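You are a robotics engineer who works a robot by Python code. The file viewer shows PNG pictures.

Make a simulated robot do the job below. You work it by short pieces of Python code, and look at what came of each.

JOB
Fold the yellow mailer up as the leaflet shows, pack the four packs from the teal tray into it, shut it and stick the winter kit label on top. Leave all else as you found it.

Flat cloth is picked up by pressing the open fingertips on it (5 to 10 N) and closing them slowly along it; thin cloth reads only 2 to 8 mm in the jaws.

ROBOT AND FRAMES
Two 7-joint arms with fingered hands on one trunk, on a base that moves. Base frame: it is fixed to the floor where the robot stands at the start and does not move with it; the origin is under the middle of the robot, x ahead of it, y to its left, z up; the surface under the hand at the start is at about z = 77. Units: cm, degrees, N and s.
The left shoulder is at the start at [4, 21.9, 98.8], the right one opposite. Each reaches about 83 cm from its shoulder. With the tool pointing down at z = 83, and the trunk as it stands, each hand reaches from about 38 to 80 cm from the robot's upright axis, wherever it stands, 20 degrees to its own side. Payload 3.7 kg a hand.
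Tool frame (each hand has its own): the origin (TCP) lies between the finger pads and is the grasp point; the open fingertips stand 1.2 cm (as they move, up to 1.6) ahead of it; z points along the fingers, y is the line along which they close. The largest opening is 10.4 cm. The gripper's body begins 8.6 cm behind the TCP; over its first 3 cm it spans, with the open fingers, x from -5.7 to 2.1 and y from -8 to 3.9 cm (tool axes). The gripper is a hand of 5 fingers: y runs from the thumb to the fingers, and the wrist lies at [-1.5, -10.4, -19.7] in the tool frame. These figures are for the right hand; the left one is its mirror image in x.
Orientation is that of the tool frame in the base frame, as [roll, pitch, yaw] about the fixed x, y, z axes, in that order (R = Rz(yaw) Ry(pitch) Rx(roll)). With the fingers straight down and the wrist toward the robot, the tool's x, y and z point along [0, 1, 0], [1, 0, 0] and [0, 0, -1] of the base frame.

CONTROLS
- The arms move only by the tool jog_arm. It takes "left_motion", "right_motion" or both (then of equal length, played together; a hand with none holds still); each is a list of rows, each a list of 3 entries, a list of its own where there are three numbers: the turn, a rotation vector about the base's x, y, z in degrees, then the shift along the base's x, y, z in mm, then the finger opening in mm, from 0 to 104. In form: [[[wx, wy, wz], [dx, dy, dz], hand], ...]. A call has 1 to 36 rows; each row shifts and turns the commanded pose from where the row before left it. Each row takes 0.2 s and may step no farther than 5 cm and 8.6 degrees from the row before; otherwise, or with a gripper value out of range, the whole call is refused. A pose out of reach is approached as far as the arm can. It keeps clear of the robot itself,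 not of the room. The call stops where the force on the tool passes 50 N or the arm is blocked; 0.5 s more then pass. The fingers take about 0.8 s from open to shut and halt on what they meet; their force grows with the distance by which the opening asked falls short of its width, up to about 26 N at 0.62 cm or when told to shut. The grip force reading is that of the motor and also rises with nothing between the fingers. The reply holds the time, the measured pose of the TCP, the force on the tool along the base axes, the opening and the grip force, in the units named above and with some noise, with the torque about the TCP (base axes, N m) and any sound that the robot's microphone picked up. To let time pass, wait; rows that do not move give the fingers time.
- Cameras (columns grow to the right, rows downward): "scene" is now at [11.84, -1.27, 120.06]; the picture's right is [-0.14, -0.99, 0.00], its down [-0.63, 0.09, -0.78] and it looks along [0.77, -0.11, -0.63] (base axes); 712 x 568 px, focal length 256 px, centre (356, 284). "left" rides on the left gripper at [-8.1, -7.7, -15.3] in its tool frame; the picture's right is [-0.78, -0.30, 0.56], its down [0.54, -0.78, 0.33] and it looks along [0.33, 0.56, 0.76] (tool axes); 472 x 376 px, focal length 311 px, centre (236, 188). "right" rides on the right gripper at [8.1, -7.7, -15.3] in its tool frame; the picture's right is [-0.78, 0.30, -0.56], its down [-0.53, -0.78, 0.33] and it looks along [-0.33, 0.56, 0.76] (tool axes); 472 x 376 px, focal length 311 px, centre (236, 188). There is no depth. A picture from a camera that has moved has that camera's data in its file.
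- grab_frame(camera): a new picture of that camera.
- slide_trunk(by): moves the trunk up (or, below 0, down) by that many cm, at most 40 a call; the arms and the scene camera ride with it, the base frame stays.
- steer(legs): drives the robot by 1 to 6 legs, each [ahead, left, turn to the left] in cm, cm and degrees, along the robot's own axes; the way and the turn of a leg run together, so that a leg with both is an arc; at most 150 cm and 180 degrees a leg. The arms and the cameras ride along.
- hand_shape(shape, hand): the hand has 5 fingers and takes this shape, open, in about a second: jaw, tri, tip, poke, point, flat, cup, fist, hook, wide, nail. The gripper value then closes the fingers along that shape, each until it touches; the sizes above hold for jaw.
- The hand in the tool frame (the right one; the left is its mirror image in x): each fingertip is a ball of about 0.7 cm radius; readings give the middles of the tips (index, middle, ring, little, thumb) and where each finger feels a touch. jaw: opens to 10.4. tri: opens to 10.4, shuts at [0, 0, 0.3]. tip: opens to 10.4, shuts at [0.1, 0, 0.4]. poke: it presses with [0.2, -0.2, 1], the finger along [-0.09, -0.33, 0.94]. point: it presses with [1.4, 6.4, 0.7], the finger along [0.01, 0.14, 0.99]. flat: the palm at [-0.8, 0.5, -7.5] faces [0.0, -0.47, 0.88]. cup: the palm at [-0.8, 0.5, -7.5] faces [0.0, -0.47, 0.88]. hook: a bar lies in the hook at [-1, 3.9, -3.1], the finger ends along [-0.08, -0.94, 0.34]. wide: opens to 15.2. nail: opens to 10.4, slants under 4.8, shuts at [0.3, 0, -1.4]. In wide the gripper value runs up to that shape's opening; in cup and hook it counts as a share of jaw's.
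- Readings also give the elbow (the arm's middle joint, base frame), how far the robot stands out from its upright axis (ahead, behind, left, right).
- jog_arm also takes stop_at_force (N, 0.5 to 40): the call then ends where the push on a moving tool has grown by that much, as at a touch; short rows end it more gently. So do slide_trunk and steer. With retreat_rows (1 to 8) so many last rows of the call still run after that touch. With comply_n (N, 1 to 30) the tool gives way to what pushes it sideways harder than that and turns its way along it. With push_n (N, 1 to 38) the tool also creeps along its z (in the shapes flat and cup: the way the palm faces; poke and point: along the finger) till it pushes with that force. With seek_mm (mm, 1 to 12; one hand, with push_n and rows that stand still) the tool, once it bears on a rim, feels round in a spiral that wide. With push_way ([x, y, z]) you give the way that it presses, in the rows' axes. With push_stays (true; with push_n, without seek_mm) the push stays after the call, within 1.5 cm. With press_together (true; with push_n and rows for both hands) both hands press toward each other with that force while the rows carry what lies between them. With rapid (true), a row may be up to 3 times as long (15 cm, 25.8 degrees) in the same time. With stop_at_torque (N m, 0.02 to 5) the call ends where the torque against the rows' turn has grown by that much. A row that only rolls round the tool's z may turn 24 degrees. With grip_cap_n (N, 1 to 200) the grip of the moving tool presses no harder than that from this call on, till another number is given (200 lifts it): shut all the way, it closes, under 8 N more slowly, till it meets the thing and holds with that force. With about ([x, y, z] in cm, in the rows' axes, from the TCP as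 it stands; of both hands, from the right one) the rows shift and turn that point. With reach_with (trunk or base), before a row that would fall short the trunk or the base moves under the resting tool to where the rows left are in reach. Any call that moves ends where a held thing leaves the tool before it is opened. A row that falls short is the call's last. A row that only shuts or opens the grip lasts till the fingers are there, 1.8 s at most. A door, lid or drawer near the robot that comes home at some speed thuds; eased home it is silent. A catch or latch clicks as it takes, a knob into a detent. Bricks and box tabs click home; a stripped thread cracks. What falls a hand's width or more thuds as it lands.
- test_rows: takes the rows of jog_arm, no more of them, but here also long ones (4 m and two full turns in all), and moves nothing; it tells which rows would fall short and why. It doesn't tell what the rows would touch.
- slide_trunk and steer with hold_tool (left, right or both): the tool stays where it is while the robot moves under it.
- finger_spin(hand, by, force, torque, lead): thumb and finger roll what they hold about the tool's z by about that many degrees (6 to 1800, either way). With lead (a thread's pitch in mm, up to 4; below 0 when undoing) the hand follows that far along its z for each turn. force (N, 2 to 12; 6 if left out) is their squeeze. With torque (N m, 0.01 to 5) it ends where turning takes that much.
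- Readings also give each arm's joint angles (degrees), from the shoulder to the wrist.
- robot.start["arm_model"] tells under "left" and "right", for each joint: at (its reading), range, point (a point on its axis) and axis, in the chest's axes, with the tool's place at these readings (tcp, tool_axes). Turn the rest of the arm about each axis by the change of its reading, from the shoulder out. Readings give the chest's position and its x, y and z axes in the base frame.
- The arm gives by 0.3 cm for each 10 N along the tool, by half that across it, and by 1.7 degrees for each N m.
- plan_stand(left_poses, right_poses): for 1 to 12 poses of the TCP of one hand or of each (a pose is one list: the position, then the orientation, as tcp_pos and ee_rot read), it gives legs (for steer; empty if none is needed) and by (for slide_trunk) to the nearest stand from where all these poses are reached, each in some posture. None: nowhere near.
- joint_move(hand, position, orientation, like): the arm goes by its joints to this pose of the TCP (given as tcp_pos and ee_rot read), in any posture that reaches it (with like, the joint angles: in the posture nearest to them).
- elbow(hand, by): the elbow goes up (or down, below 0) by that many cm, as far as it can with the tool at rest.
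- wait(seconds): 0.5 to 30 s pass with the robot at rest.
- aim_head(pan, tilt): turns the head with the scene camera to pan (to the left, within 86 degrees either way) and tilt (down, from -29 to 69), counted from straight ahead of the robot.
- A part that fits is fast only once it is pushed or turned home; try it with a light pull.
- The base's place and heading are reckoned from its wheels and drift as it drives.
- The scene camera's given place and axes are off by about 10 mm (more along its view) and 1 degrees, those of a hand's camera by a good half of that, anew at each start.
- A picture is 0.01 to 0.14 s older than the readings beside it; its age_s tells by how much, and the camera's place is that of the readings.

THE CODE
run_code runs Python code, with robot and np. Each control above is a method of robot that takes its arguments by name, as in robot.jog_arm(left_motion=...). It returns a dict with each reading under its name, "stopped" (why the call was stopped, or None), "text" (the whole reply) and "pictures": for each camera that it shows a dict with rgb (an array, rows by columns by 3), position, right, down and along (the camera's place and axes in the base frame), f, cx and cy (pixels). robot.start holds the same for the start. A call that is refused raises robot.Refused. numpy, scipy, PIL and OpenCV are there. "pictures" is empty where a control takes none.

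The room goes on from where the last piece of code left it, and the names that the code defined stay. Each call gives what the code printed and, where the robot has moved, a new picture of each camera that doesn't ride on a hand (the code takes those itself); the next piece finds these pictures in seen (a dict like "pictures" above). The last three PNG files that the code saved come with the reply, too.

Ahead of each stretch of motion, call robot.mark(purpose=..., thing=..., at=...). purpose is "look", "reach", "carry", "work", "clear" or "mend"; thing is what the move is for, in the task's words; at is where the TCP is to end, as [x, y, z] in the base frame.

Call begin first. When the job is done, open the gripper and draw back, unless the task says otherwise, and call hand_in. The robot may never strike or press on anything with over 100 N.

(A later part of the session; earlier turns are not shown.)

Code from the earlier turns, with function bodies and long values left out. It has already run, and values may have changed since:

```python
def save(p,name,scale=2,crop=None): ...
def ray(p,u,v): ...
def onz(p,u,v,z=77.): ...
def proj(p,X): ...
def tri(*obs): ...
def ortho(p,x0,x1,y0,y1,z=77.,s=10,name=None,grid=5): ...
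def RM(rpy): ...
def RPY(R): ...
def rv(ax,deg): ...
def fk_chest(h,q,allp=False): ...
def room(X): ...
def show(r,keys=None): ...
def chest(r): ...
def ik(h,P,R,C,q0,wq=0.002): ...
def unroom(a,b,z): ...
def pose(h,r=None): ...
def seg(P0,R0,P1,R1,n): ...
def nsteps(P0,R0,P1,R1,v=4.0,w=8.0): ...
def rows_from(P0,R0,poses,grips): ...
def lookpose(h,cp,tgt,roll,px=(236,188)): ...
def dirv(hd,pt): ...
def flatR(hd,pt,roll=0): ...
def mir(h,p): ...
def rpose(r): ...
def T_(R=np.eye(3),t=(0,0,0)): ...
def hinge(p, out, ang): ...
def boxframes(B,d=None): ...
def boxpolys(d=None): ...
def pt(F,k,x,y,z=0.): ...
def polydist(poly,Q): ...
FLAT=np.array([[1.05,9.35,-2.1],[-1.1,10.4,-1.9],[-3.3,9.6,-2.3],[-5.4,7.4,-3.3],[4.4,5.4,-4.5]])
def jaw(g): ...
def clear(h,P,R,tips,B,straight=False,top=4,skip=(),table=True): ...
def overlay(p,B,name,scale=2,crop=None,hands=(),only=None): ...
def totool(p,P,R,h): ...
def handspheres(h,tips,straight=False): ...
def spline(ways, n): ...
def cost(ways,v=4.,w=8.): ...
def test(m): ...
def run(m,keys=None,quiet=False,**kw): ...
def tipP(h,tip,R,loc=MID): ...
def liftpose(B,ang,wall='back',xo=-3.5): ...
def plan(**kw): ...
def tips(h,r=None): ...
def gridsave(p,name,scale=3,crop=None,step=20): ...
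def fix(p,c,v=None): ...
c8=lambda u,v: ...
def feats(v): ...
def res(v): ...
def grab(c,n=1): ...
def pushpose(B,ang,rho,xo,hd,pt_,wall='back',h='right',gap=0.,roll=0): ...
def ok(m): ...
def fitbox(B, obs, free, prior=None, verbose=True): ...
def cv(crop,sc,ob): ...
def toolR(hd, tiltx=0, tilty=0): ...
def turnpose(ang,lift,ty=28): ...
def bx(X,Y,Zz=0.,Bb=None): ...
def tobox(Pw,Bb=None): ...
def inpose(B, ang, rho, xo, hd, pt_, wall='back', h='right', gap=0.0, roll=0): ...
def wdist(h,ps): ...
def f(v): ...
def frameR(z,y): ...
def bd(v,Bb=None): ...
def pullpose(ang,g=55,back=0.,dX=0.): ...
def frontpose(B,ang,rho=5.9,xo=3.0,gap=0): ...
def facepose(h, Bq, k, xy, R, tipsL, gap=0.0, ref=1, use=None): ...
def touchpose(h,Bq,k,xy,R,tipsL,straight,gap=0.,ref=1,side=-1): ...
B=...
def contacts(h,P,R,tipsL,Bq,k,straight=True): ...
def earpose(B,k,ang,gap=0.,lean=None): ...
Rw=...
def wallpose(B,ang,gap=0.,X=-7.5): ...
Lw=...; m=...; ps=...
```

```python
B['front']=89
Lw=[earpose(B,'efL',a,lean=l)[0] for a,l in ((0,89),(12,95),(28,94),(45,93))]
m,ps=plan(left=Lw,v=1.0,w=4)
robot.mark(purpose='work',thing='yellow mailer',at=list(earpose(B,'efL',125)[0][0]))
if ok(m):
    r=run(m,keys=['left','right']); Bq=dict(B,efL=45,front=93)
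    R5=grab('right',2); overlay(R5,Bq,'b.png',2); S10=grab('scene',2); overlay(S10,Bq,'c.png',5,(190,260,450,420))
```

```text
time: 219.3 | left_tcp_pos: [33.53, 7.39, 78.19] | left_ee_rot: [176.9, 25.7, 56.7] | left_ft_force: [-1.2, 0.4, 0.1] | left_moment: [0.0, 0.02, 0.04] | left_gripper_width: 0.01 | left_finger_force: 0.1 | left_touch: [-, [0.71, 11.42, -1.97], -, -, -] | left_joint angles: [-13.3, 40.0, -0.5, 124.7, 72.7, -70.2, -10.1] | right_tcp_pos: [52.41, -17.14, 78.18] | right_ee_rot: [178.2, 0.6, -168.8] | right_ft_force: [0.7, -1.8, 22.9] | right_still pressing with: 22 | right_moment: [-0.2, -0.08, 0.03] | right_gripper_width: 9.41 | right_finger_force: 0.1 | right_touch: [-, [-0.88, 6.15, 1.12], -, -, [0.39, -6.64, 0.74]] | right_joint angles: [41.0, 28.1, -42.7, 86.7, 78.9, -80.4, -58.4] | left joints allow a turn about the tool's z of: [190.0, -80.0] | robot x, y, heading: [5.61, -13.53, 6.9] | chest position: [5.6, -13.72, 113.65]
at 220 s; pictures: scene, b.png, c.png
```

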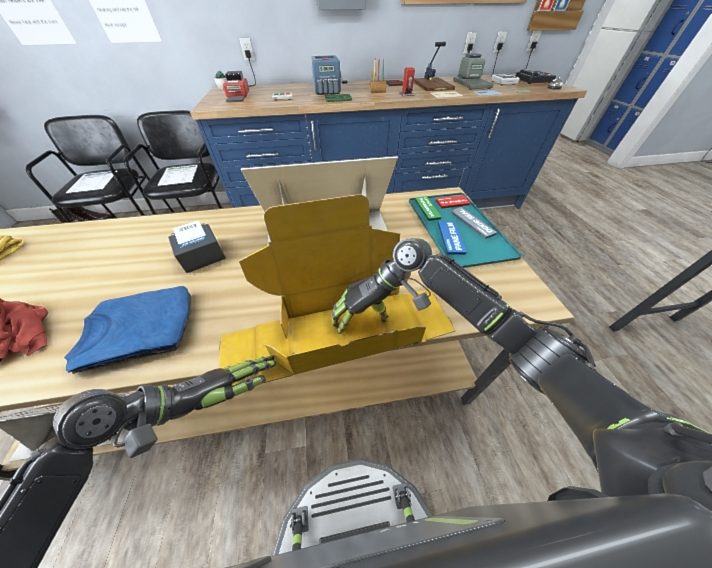

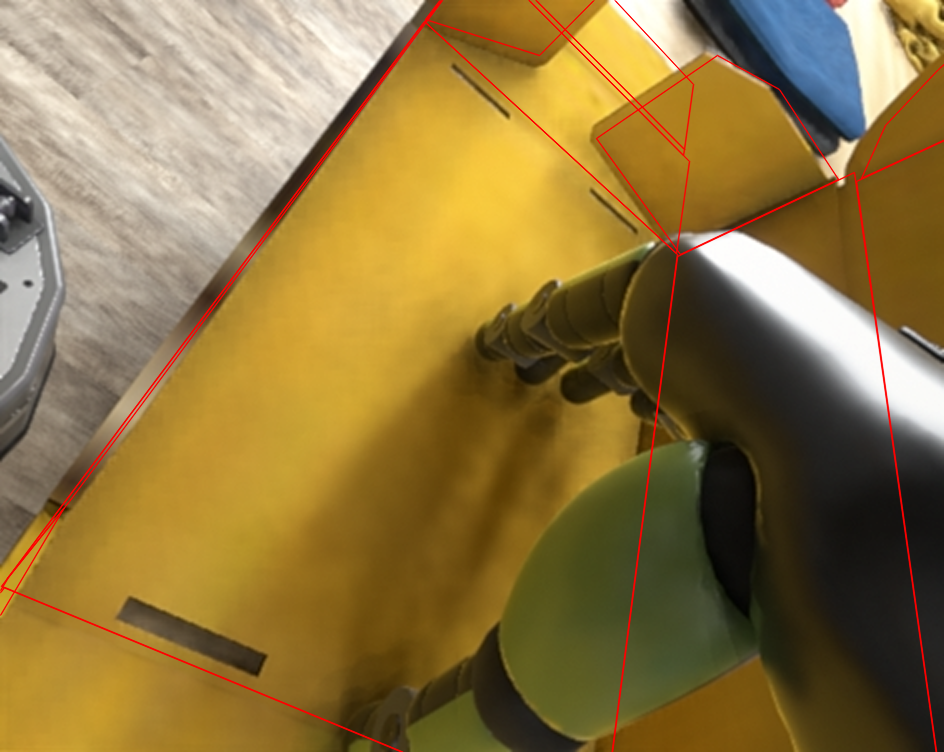

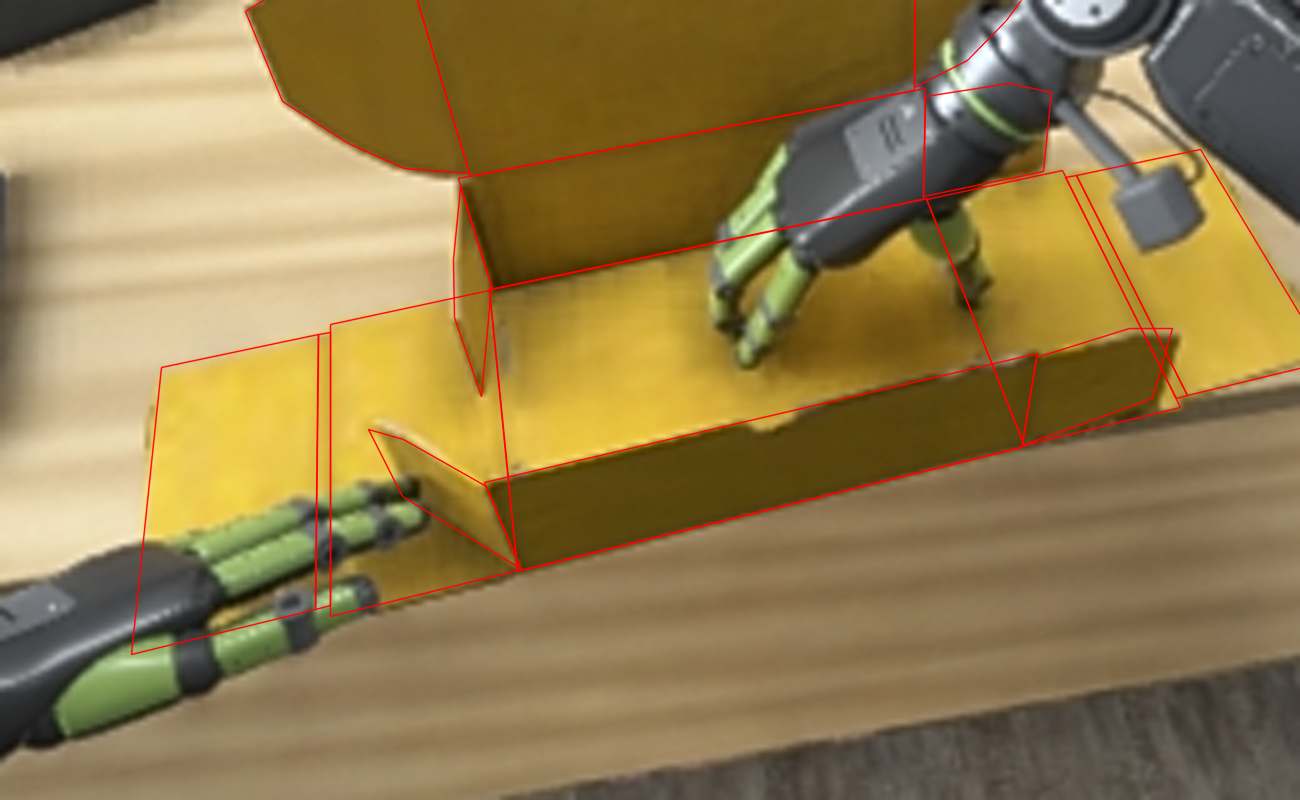

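```python
Lw=[earpose(B,'efL',a,lean=l)[0] for a,l in ((60,92),(80,91),(100,89),(113,87),(126,86))]
m,ps=plan(left=Lw,v=1.2,w=4.5)
if ok(m):
    r=run(m,keys=['left'])
    Lw=[earpose(B,'efL',a,lean=89)[0] for a in (105,85)]; Lw.append(tipP('left',bx(-19,-6,4.5),flatR(B['yaw']+90-62,-15,-20)))
    m,ps=plan(left=Lw,v=1.8,w=5)
    robot.mark(purpose='clear',thing='yellow mailer',at=list(Lw[-1][0]))
    r=run(m); B['efL']=83
    R5=grab('right',2); overlay(R5,B,'b.png',2); L5=grab('left',2); overlay(L5,B,'c.png',2)
def wingstate(B,n,o,phi): return dict(B,**{'out'+n:o,'sp'+n:phi*0.53,'in'+n:phi*0.47})
def wingpose(B,n,o,phi,gap=0.):
    h='right' if n=='R' else 'left'; s=1 if n=='R' else -1
    t=o+max(phi-15,0)
    hd=np.interp(t,[0,15,45,90],[38,42,70,88]); p_=np.interp(t,[0,20,50,90,130,180],[28,18,3,-10,-27,-48])
    Y=np.interp(t,[0,12,45,90],[-6.5,-6.0,-2.5,0.3]); d=np.interp(t,[0,60,100],[1.5,2.5,4.3])
    R=flatR(B['yaw']+90+s*hd,p_)
    return touchpose(h,wingstate(B,n,o,phi),'in'+n,(-s*Y,d),R,FLAT,True,gap)
for o,phi in ((0,0),(10,6),(25,10),(45,13),(70,15),(90,20),(90,45),(90,70),(90,95)):
    w=wingpose(B,'L',o,phi); Bq=wingstate(B,'L',o,phi)
    print(o,phi,wdist('left',[w]),tobox(mir('left',FLAT[1])@w[1].T+w[0]),contacts('left',*w,FLAT,Bq,'inL'),clear('left',*w,FLAT,Bq,True,3,skip=('inL',)),clear('right',*pose('right'),jaw(104),Bq,top=1,table=False,skip=('base','outR','back','lid')))
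```

```text
time: 225.6 | left_tcp_pos: [39.64, 5.94, 81.23] | left_ee_rot: [-177.7, 40.6, 27.9] | left_ft_force: [0.4, 0.5, 0.9] | left_moment: [-0.05, 0.0, 0.07] | left_gripper_width: 9.6 | left_finger_force: 0.0 | left_touch: [[-1.69, 10.33, -2.33], -, -, -, -] | left_joint angles: [27.6, 32.0, -23.3, 89.4, 91.7, -100.3, -24.4] | left joints allow a turn about the tool's z of: [80.0, -220.0] | robot x, y, heading: [5.61, -13.53, 6.8] | chest position: [5.67, -13.52, 113.59]
time: 227.8 | left_tcp_pos: [32.55, 11.44, 78.2] | left_ee_rot: [168.1, 19.1, 44.4] | left_ft_force: [-0.1, -0.1, 0.8] | left_moment: [-0.03, 0.0, -0.03] | left_gripper_width: 0.0 | left_finger_force: 0.2 | left_joint angles: [-19.8, 42.5, 8.4, 120.9, 85.9, -68.4, -34.2] | left joints allow a turn about the tool's z of: [180.0, -100.0] | robot x, y, heading: [5.61, -13.53, 6.8] | chest position: [5.61, -13.56, 113.62]
0 0 [47.] [-22.12  -6.5   -0.79] [('midtip', [6.5, 1.5], np.float64(0.0)), ('ringtip', [5.8, 3.7], np.float64(0.4))] [(0.9, 'spL', 'midtip'), (1.1, 'outL', 'idxtip'), (1.1, 'table', 'ringtip')] [(3.7, 'wR', 'palm')]
10 6 [44.] [-22.3   -6.08   1.24] [('midtip', [6.1, 1.7], np.float64(0.0)), ('idxtip', [8.1, 0.4], np.float64(0.7))] [(0.7, 'spL', 'idxtip'), (0.8, 'outL', 'idxtip'), (0.9, 'table', 'ringtip')] [(3.7, 'wR', 'palm')]
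25 10 [41.] [-21.8   -4.62   4.17] [('midtip', [4.6, 1.9], np.float64(0.0)), ('idxtip', [6.9, 1.1], np.float64(0.1))] [(0.6, 'spL', 'idxtip'), (1.1, 'outL', 'idxtip'), (2.3, 'table', 'lit')] [(3.7, 'wR', 'palm')]
45 13 [42.] [-19.89  -2.5    7.67] [('midtip', [2.5, 2.3], np.float64(0.0)), ('idxtip', [4.9, 2.0], np.float64(0.4))] [(1.5, 'spL', 'idxtip'), (2.1, 'outL', 'idxtip'), (5.8, 'table', 'palm')] [(3.7, 'wR', 'palm')]
70 15 [41.] [-15.88  -0.94  11.04] [('midtip', [0.9, 3.0], np.float64(0.0)), ('idxtip', [3.2, 2.8], np.float64(0.7))] [(2.3, 'spL', 'midtip'), (2.9, 'outL', 'midtip'), (4.7, 'efL', 'idxtip')] [(3.7, 'wR', 'palm')]
90 20 [42.] [-11.18   0.3   12.76] [('midtip', [0.3, 4.1], np.float64(0.0)), ('idxtip', [1.9, 3.6], np.float64(0.9))] [(3.2, 'spL', 'idxtip'), (3.8, 'outL', 'idxtip'), (4.1, 'wL', 'littip')] [(3.7, 'wR', 'palm')]
90 45 [40.] [-9.22  0.3  12.21] [('midtip', [0.3, 4.3], np.float64(0.0)), ('idxtip', [1.9, 3.7], np.float64(0.8))] [(3.2, 'spL', 'idxtip'), (3.8, 'outL', 'idxtip'), (4.1, 'wL', 'littip')] [(3.7, 'wR', 'palm')]
90 70 [40.] [-7.8   0.3  10.76] [('midtip', [0.3, 4.3], np.float64(0.0)), ('idxtip', [1.9, 3.5], np.float64(0.6))] [(3.0, 'spL', 'idx'), (3.6, 'outL', 'idx'), (4.0, 'lid', 'littip')] [(3.7, 'wR', 'palm')]
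90 95 [40.] [-7.12  0.3   8.86] [('midtip', [0.3, 4.3], np.float64(0.0)), ('idxtip', [1.9, 3.4], np.float64(0.4))] [(2.3, 'spL', 'littip'), (2.9, 'outL', 'littip'), (3.4, 'ebL', 'littip')] [(3.7, 'wR', 'palm')]
at 229 s; pictures: scene, b.png, c.png
```

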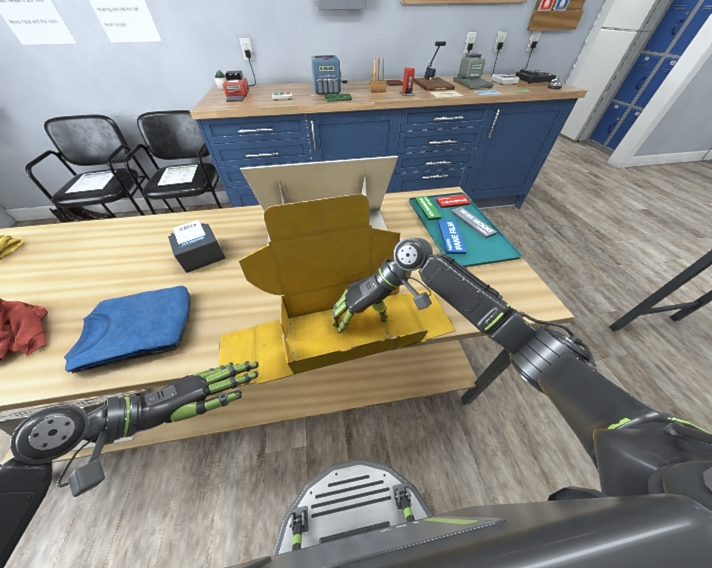

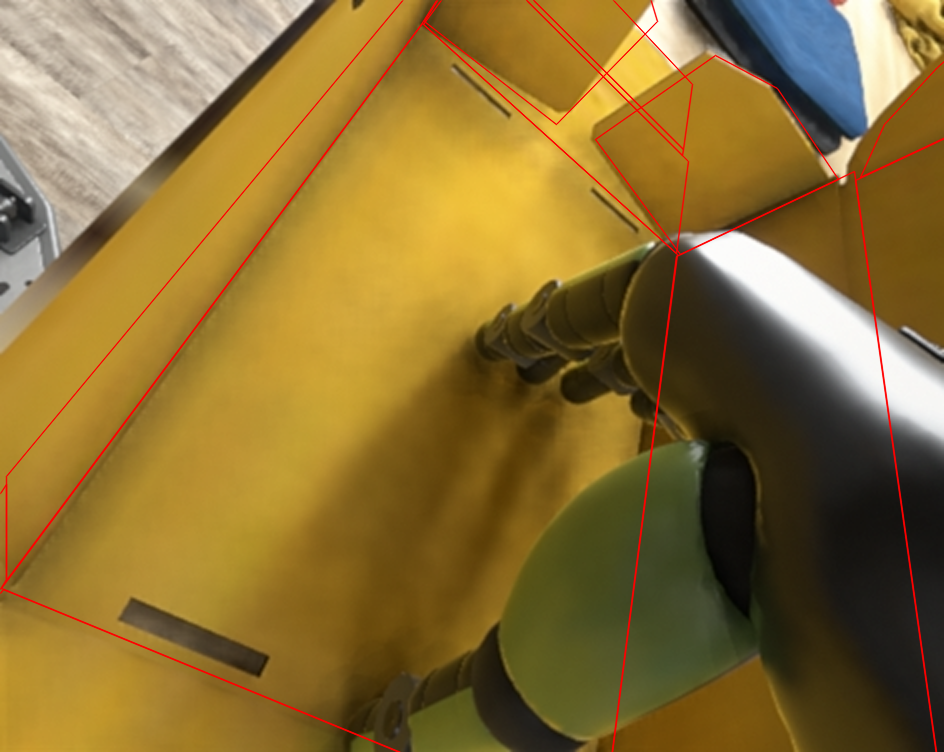

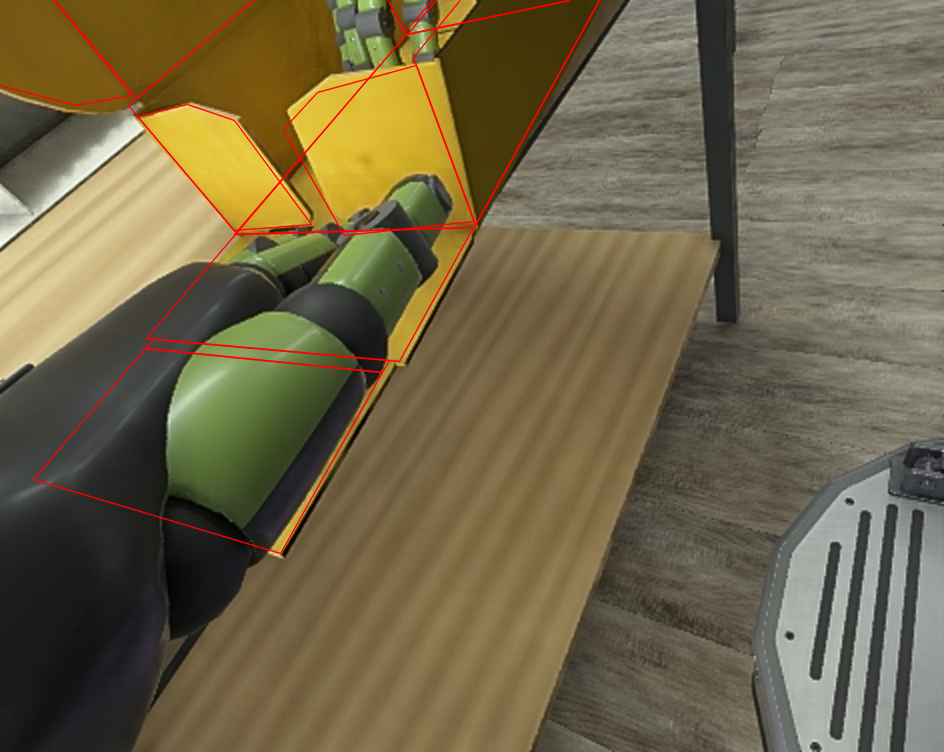

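```python
B=fitbox(B,[(L5,cv((0,0),2,{('front',11.8,7.7):(441,58),('efL',-6.0,7.05):(288,109),('efL',-7.2,4.6):(322,77),('ebL',6.0,7.05):(240,118),('ebL',7.2,4.6):(195,103),('lid',-11.2,0):(140,103)}))],['front','efL','ebL','back'])
w0=wingpose(B,'L',0,0,gap=1.2)
Lw=[tipP('left',bx(-21,-11.5,3),flatR(B['yaw']+90-48,3)),(w0[0]+bd([0,-4,0]),w0[1]),w0]
m,ps=plan(left=Lw,v=2.5,w=6); print([clear('left',P,R,FLAT,B,True,1) for (P,R) in ps['left']])
robot.mark(purpose='reach',thing='yellow mailer',at=list(w0[0]))
if ok(m):
    r=run(m)
    st=((0,0),(10,6),(25,10),(45,13),(60,14),(75,15),(88,18))
    Lw=[wingpose(B,'L',*a) for a in st]
    m,ps=plan(left=Lw,v=1.5,w=5)
    robot.mark(purpose='work',thing='yellow mailer',at=list(Lw[-1][0]))
    if ok(m):
        r=run(m,keys=['left','right']); Bq=wingstate(B,'L',88,18)
        R5=grab('right',2); overlay(R5,Bq,'b.png',2); L5=grab('left',2); overlay(L5,Bq,'c.png',2); S10=grab('scene',2); overlay(S10,Bq,'a.png',5,(190,240,450,400))
```

```text
{'front': 80.81, 'efL': 81.04, 'ebL': 85.53, 'back': 84.23} res [0.4 0.7 0.5 0.1 2.1 0.  0.6 0.2 0.6 0.  0.8 1.7]
[[(3.0, 'inL', 'littip')], [(3.0, 'inL', 'littip')], [(3.1, 'inL', 'littip')], [(3.2, 'inL', 'littip')], [(3.4, 'inL', 'littip')], [(3.1, 'inL', 'littip')], [(2.7, 'inL', 'ringtip')], [(2.8, 'inL', 'ringtip')], [(2.9, 'inL', 'ringtip')], [(2.2, 'inL', 'ringtip')], [(1.1, 'table', 'ringtip')]]
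time: 231.8 | left_tcp_pos: [35.8, 10.37, 65.71] | left_ee_rot: [124.1, 0.4, 63.3] | left_ft_force: [0.4, -0.5, -0.4] | left_moment: [-0.02, -0.01, 0.01] | left_gripper_width: 0.0 | left_finger_force: 0.0 | left_joint angles: [-26.1, 6.6, 14.4, 83.3, 128.9, -58.6, -127.8] | left joints allow a turn about the tool's z of: [300.0, -130.0] | robot x, y, heading: [5.61, -13.53, 6.8] | chest position: [5.68, -13.71, 113.72]
time: 236.6 | left_tcp_pos: [45.76, 8.9, 84.69] | left_ee_rot: [162.0, -0.2, 13.0] | left_ft_force: [-0.4, 1.0, 0.0] | left_moment: [-0.06, 0.0, 0.01] | left_gripper_width: 0.0 | left_finger_force: 0.0 | left_touch: [-, [0.76, 11.44, -2.02], -, -, -] | left_joint angles: [27.1, 48.0, -26.0, 100.8, 101.0, -72.8, -59.5] | right_tcp_pos: [52.43, -17.17, 78.18] | right_ee_rot: [178.1, 0.5, -168.8] | right_ft_force: [-0.2, -2.1, 23.6] | right_still pressing with: 22 | right_moment: [-0.26, -0.08, 0.06] | right_gripper_width: 9.61 | right_finger_force: 0.1 | right_touch: [-, [-0.75, 6.24, 1.19], -, -, [0.39, -6.54, 0.69]] | right_joint angles: [41.1, 28.2, -42.7, 87.0, 79.0, -80.6, -58.1] | left joints allow a turn about the tool's z of: [140.0, -130.0] | robot x, y, heading: [5.61, -13.53, 6.8] | chest position: [5.68, -13.57, 113.57]
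at 238 s; pictures: scene, b.png, c.png, a.png
```

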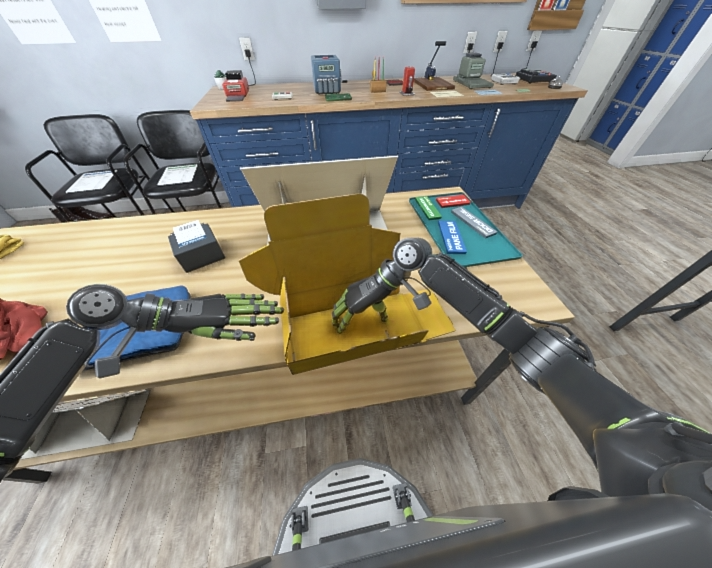

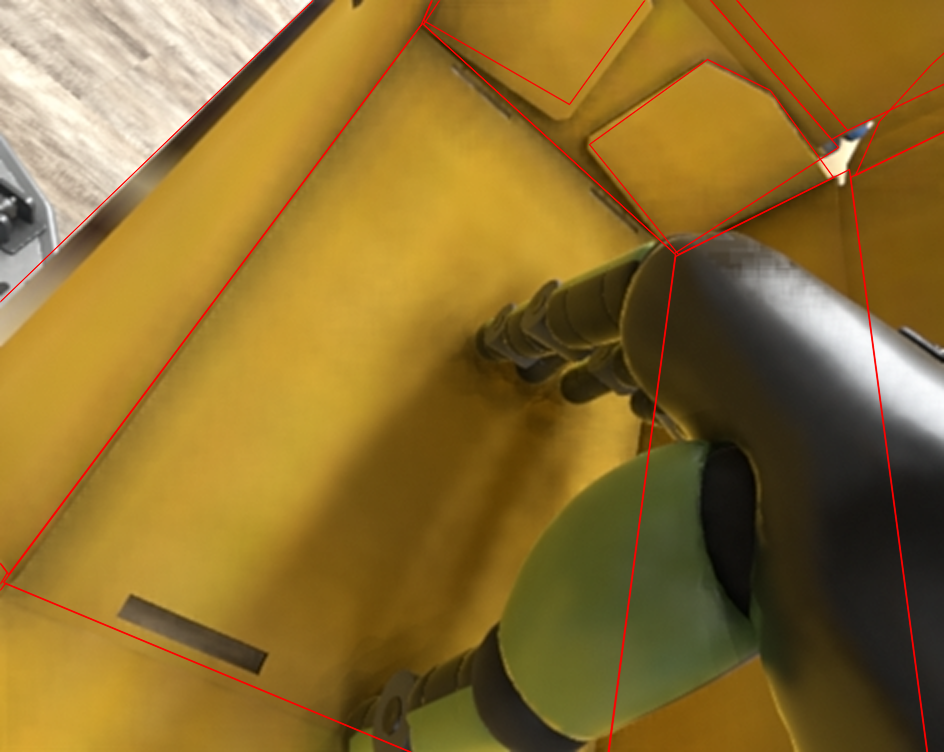

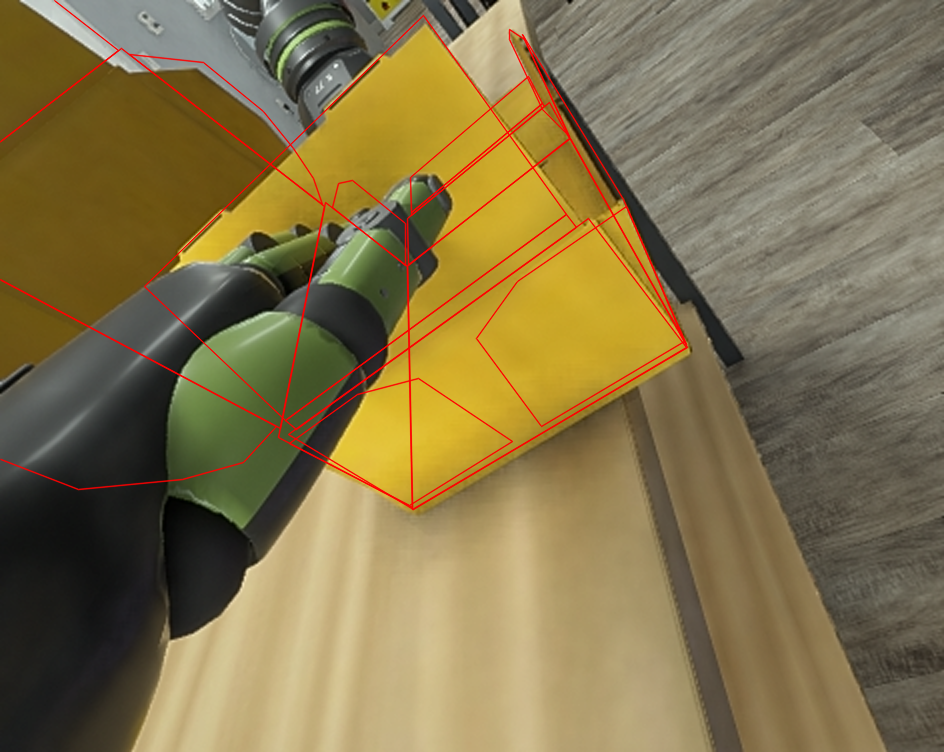

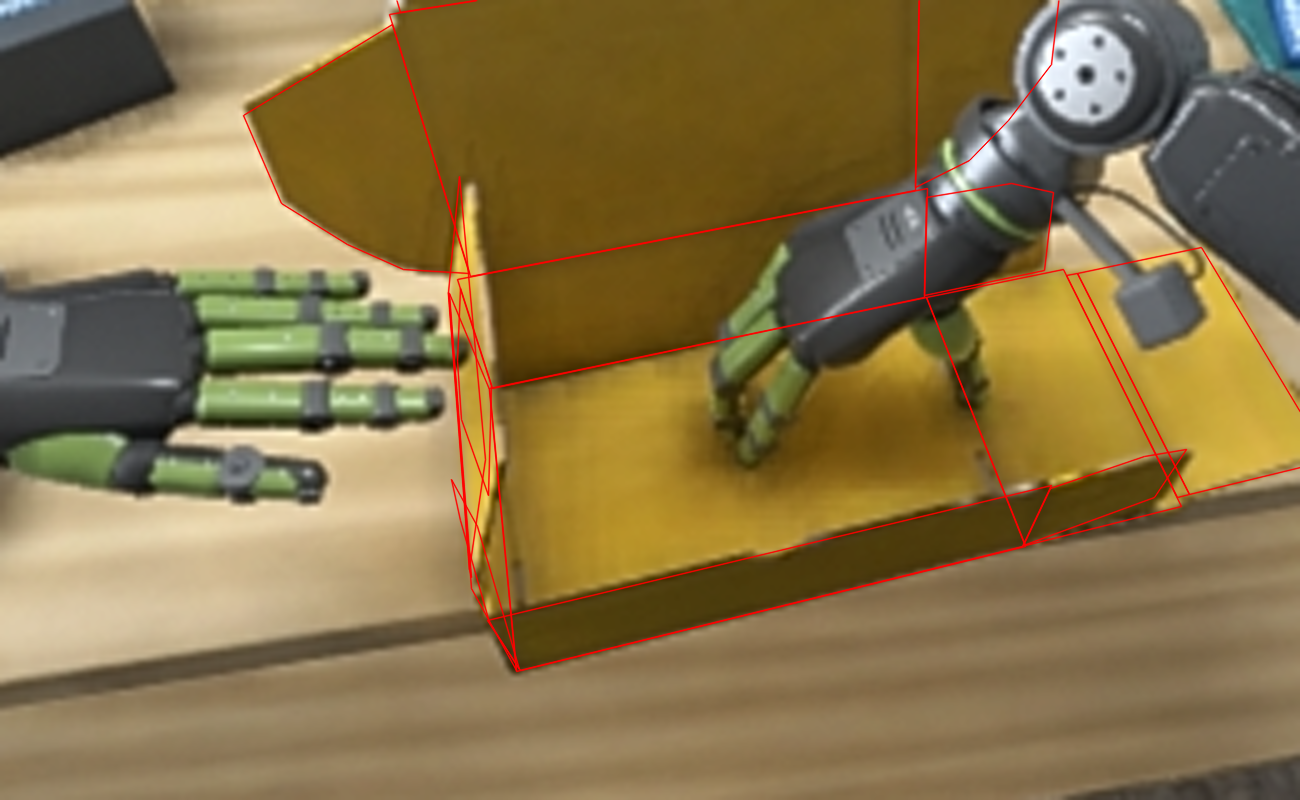

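```python
B['efL']=89; B['ebL']=89
Lw=[wingpose(B,'L',90,a) for a in (30,45,60,75,90)]
m,ps=plan(left=Lw,v=1.2,w=5)
robot.mark(purpose='work',thing='yellow mailer',at=list(Lw[-1][0]))
if ok(m):
    r=run(m,keys=['left','right']); Bq=wingstate(B,'L',90,90)
    R5=grab('right',2); overlay(R5,Bq,'b.png',2); L5=grab('left',2); overlay(L5,Bq,'c.png',2); S10=grab('scene',2); overlay(S10,Bq,'a.png',5,(190,240,450,400))
```

```text
time: 240.5 | left_tcp_pos: [46.23, 5.84, 87.3] | left_ee_rot: [-166.3, 0.0, 13.4] | left_ft_force: [-0.9, 2.0, 1.3] | left_moment: [-0.18, -0.02, -0.02] | left_gripper_width: 0.0 | left_finger_force: 0.0 | left_touch: [-, [1.08, 10.98, -1.57], -, -, -] | left_joint angles: [51.1, 38.3, -46.1, 106.9, 76.5, -92.8, -29.1] | right_tcp_pos: [52.39, -17.14, 78.17] | right_ee_rot: [178.1, 0.5, -168.7] | right_ft_force: [-1.4, -2.4, 23.1] | right_still pressing with: 22 | right_moment: [-0.27, -0.07, -0.03] | right_gripper_width: 9.61 | right_finger_force: 0.1 | right_touch: [-, [-0.74, 6.24, 1.13], -, -, [0.33, -6.57, 0.66]] | right_joint angles: [41.1, 28.1, -42.7, 87.0, 79.0, -80.6, -58.1] | left joints allow a turn about the tool's z of: [160.0, -170.0] | robot x, y, heading: [5.61, -13.53, 6.8] | chest position: [5.68, -13.61, 113.56]
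at 243 s; pictures: scene, b.png, c.png, a.png
```

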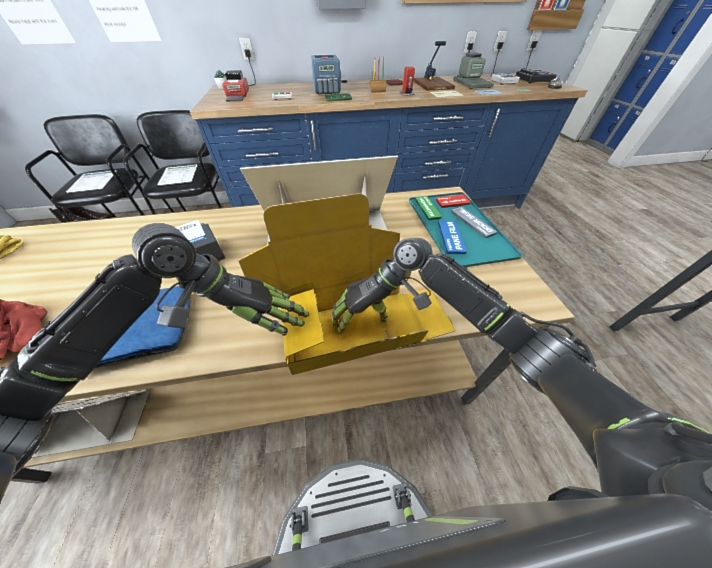

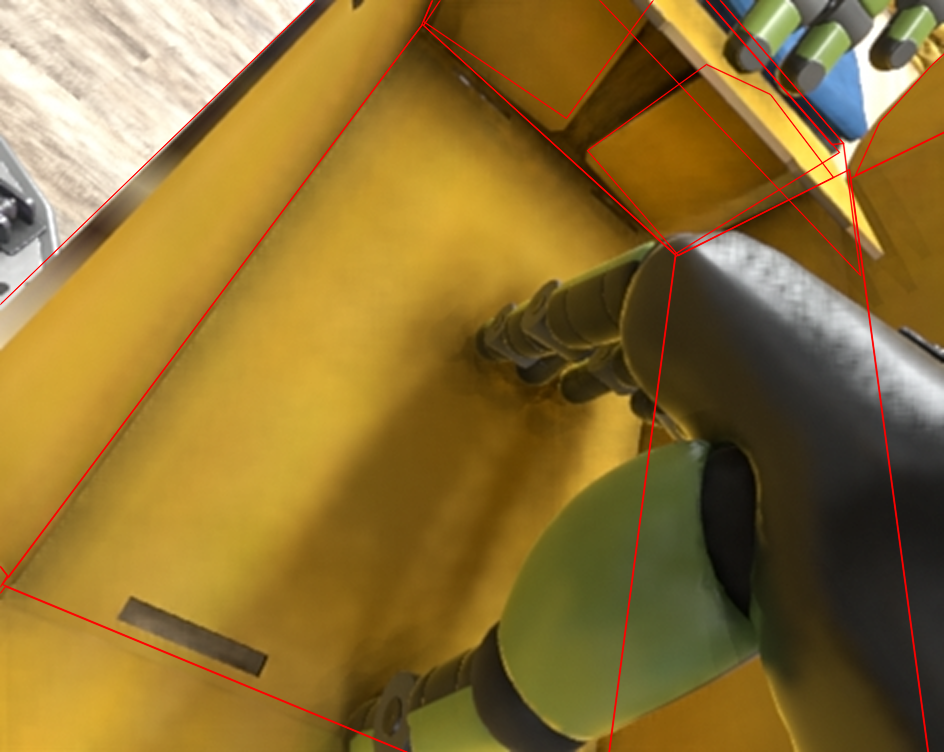

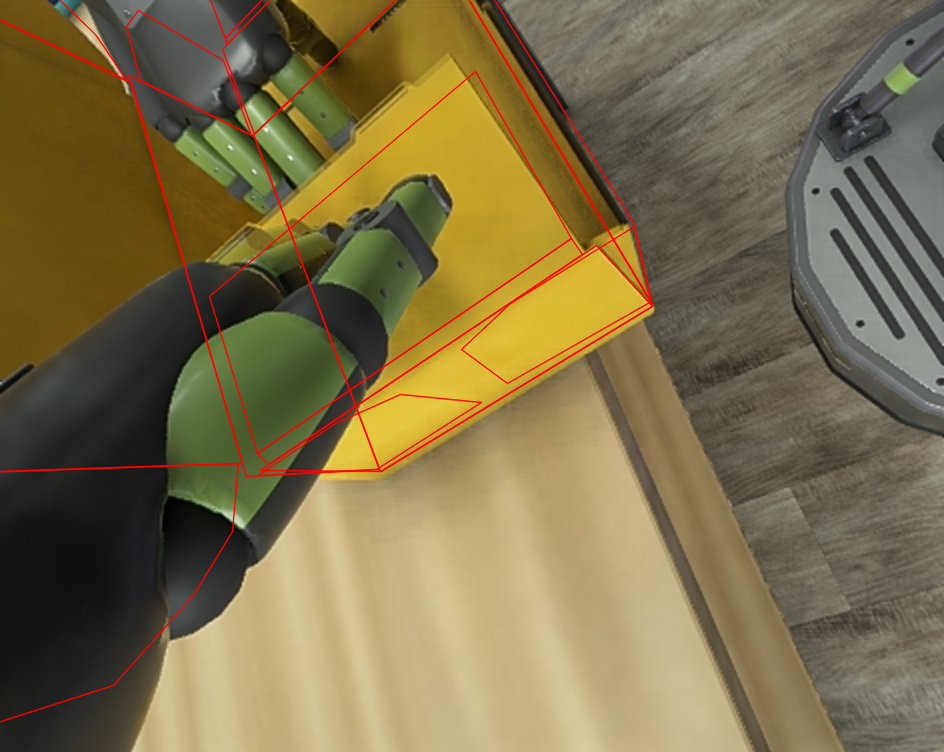

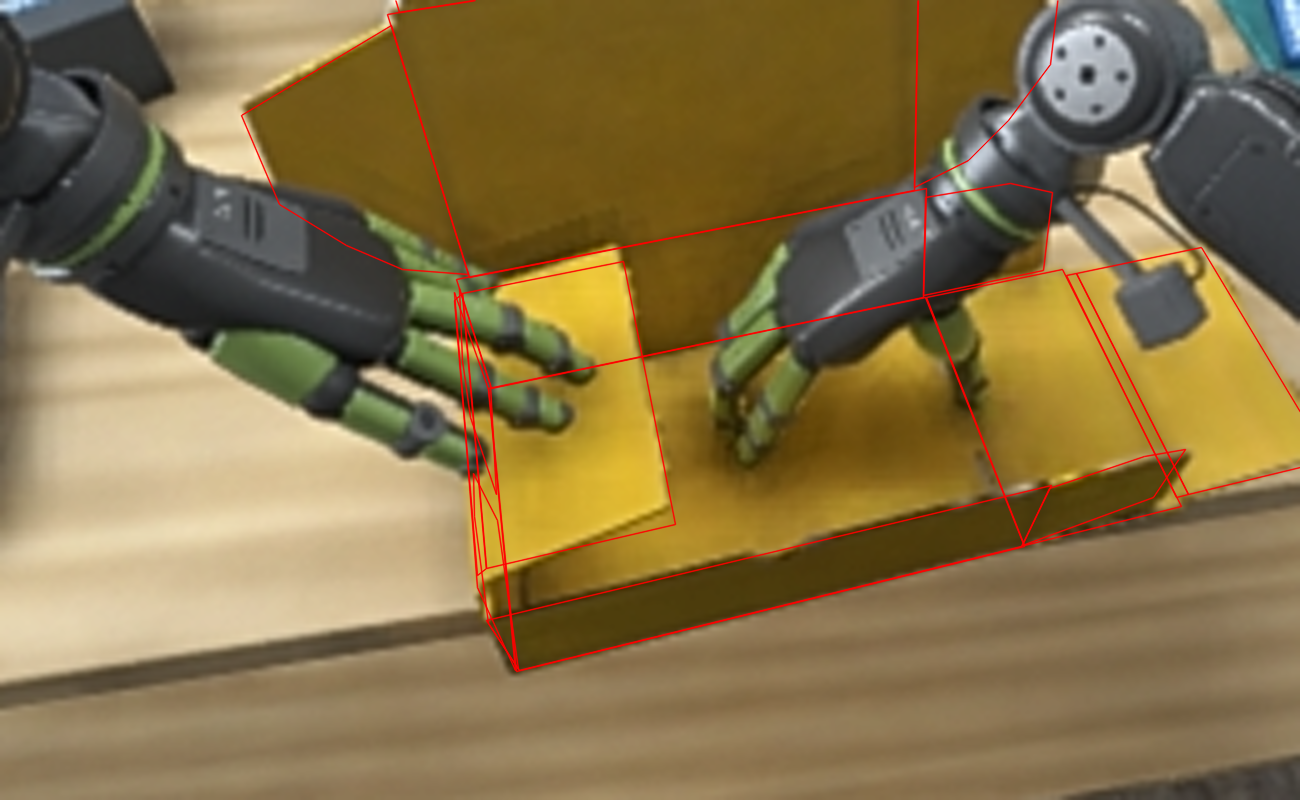

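```python
def wingstate(B,n,o,phi): 
    sp=min(phi*0.8,88); return dict(B,**{'out'+n:o,'sp'+n:sp,'in'+n:phi-sp})
def wingpose2(B,n,phi,gap=0.):
    h='right' if n=='R' else 'left'; s=1 if n=='R' else -1
    R=flatR(B['yaw']+90+s*88,np.interp(phi,[80,120],[-42,-58]))
    return touchpose(h,wingstate(B,n,90,phi),'in'+n,(-s*0.3,4.5),R,FLAT,True,gap)
for a in (95,105,118): w=wingpose2(B,'L',a); print(tobox(mir('left',FLAT[1])@w[1].T+w[0]),clear('left',*w,FLAT,wingstate(B,'L',90,a),True,4))
Lw=[wingpose2(B,'L',a) for a in (95,105,118)]
m,ps=plan(left=Lw,v=1.0,w=4)
if ok(m):
    r=run(m,keys=['left']); Bq=wingstate(B,'L',90,118)
    R5=grab('right',1); overlay(R5,Bq,'a.png',2)
    Lw=[wingpose2(B,'L',100),tipP('left',bx(-10,0.3,11.5),flatR(B['yaw']+2,-42)),tipP('left',bx(-15,0.3,14),flatR(B['yaw']+2,-30)),tipP('left',bx(-20,0,17),flatR(B['yaw']+2,-22))]
    m,ps=plan(left=Lw,v=1.6,w=5)
    robot.mark(purpose='clear',thing='yellow mailer',at=list(Lw[-1][0]))
    if ok(m):
        r=run(m); Bq=wingstate(B,'L',55,70)
        L5=grab('left',2); overlay(L5,Bq,'c.png',2); S10=grab('scene',2); overlay(S10,Bq,'b.png',5,(190,240,450,400))
```

```text
[-6.8   0.3   8.59] [(0.0, 'inL', 'midtip'), (2.6, 'spL', 'littip'), (3.1, 'outL', 'littip'), (3.4, 'ebL', 'littip')]
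[-6.78  0.3   7.71] [(0.0, 'inL', 'midtip'), (2.3, 'spL', 'littip'), (2.8, 'outL', 'littip'), (3.0, 'ebL', 'littip')]
[-6.99  0.3   6.65] [(0.0, 'inL', 'midtip'), (1.8, 'spL', 'littip'), (2.4, 'outL', 'littip'), (2.5, 'ebL', 'littip')]
time: 246.1 | left_tcp_pos: [46.38, 5.01, 87.42] | left_ee_rot: [-151.2, -0.3, 13.3] | left_ft_force: [0.7, 0.6, 2.8] | left_moment: [-0.25, -0.13, 0.11] | left_gripper_width: 0.0 | left_finger_force: 0.1 | left_touch: [-, [0.93, 10.74, -1.45], -, -, -] | left_joint angles: [59.6, 31.2, -57.1, 103.5, 70.3, -102.4, -21.9] | left joints allow a turn about the tool's z of: [150.0, -180.0] | robot x, y, heading: [5.61, -13.53, 6.8] | chest position: [5.7, -13.65, 113.55]
time: 248.9 | left_tcp_pos: [43.33, 18.12, 91.21] | left_ee_rot: [174.2, 0.2, 12.8] | left_ft_force: [-0.1, -0.7, 0.1] | left_moment: [0.03, -0.01, 0.0] | left_gripper_width: 0.0 | left_finger_force: 0.1 | left_joint angles: [37.7, 62.5, -28.5, 102.0, 107.0, -82.6, -56.4] | left joints allow a turn about the tool's z of: [140.0, -190.0] | robot x, y, heading: [5.61, -13.53, 6.8] | chest position: [5.62, -13.51, 113.54]
at 250 s; pictures: scene, a.png, c.png, b.png
```

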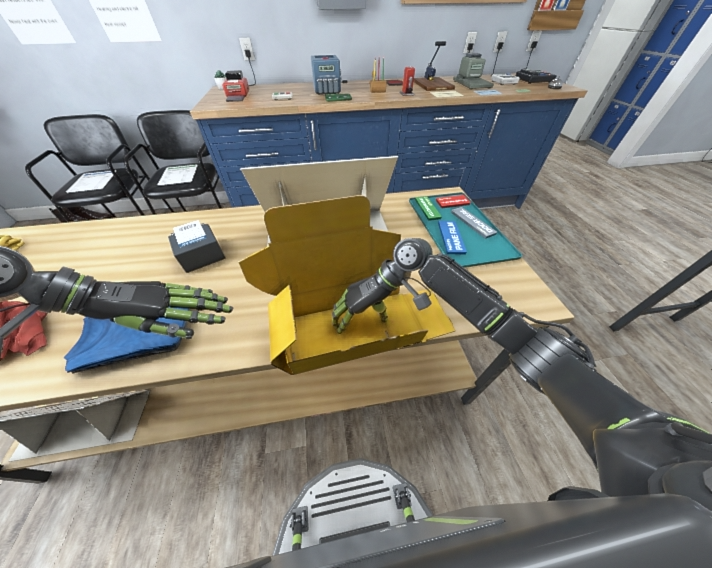

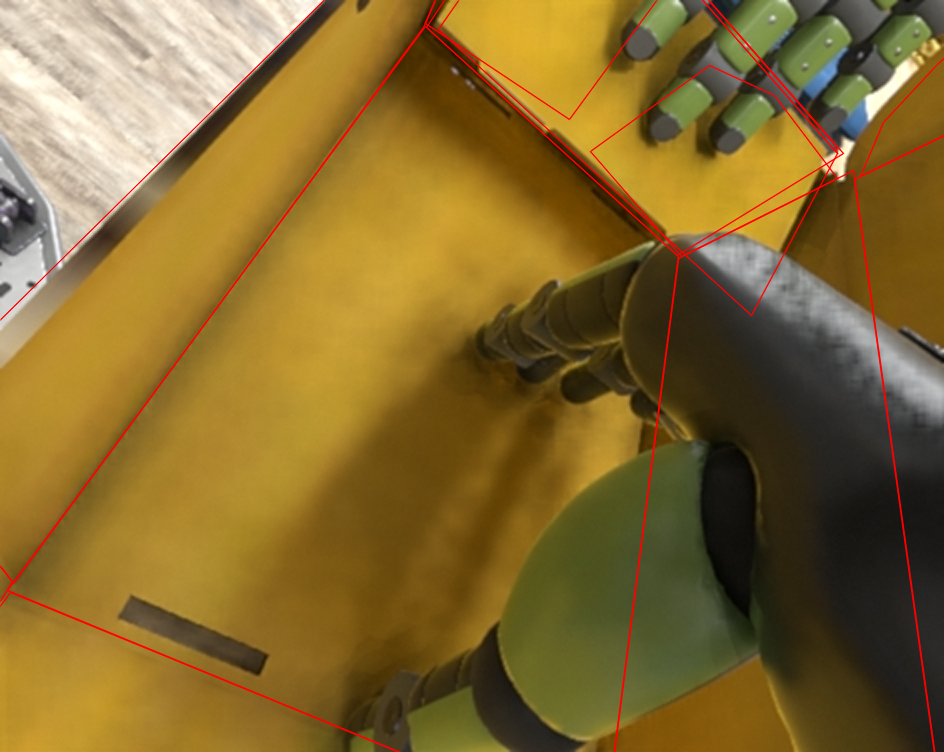

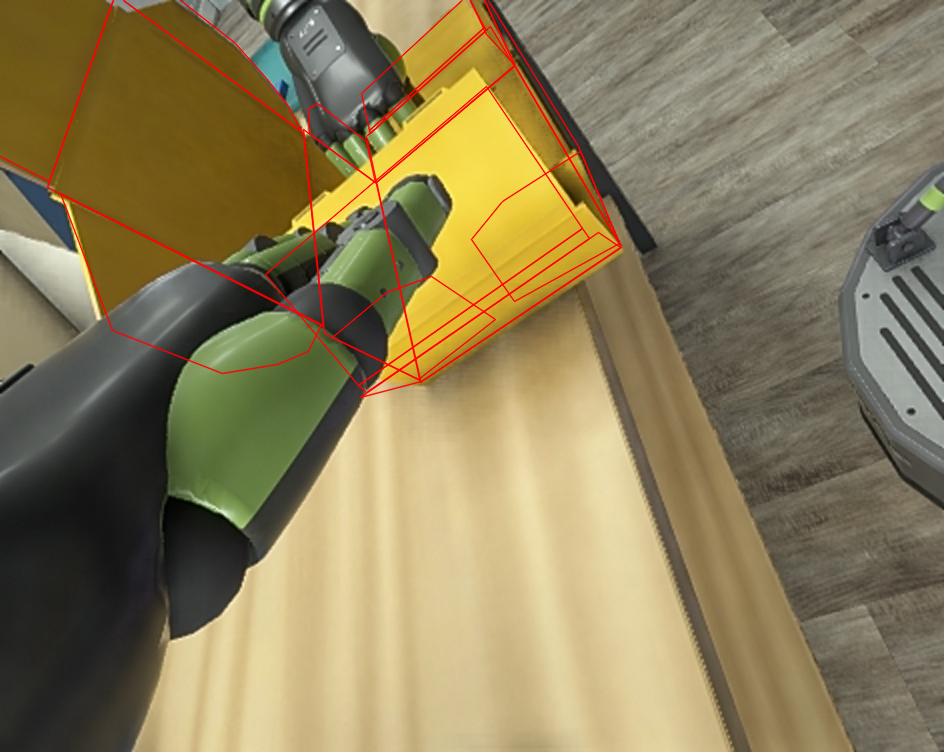

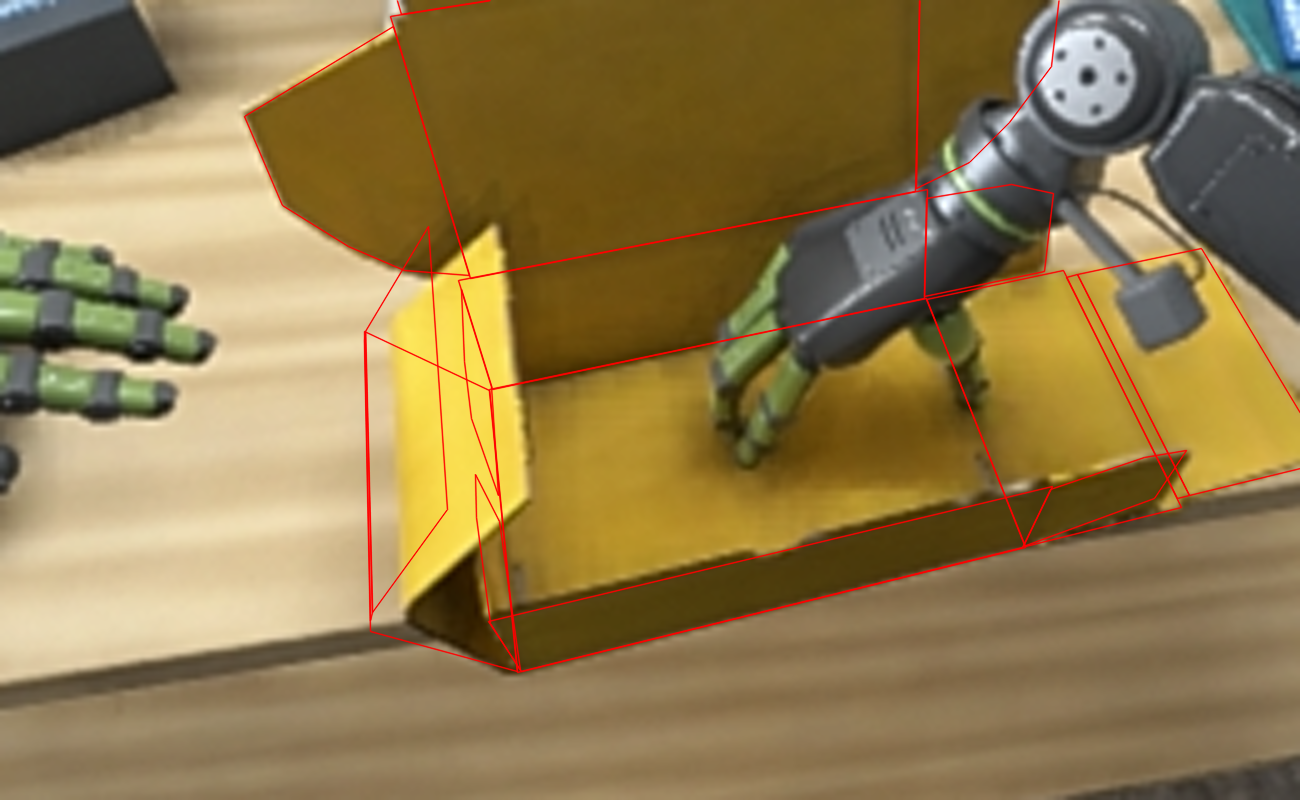

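```python
import inspect
S=grab('scene',3); L=grab('left',3); Rr=grab('right',3)
Bt=dict(B,outL=65,spL=42,inL=42)
overlay(S,Bt,'s.png',5,(190,240,450,400)); overlay(L,Bt,'l.png',2); overlay(Rr,Bt,'r.png',2)
```

```text
at 253 s; pictures: s.png, l.png, r.png
```

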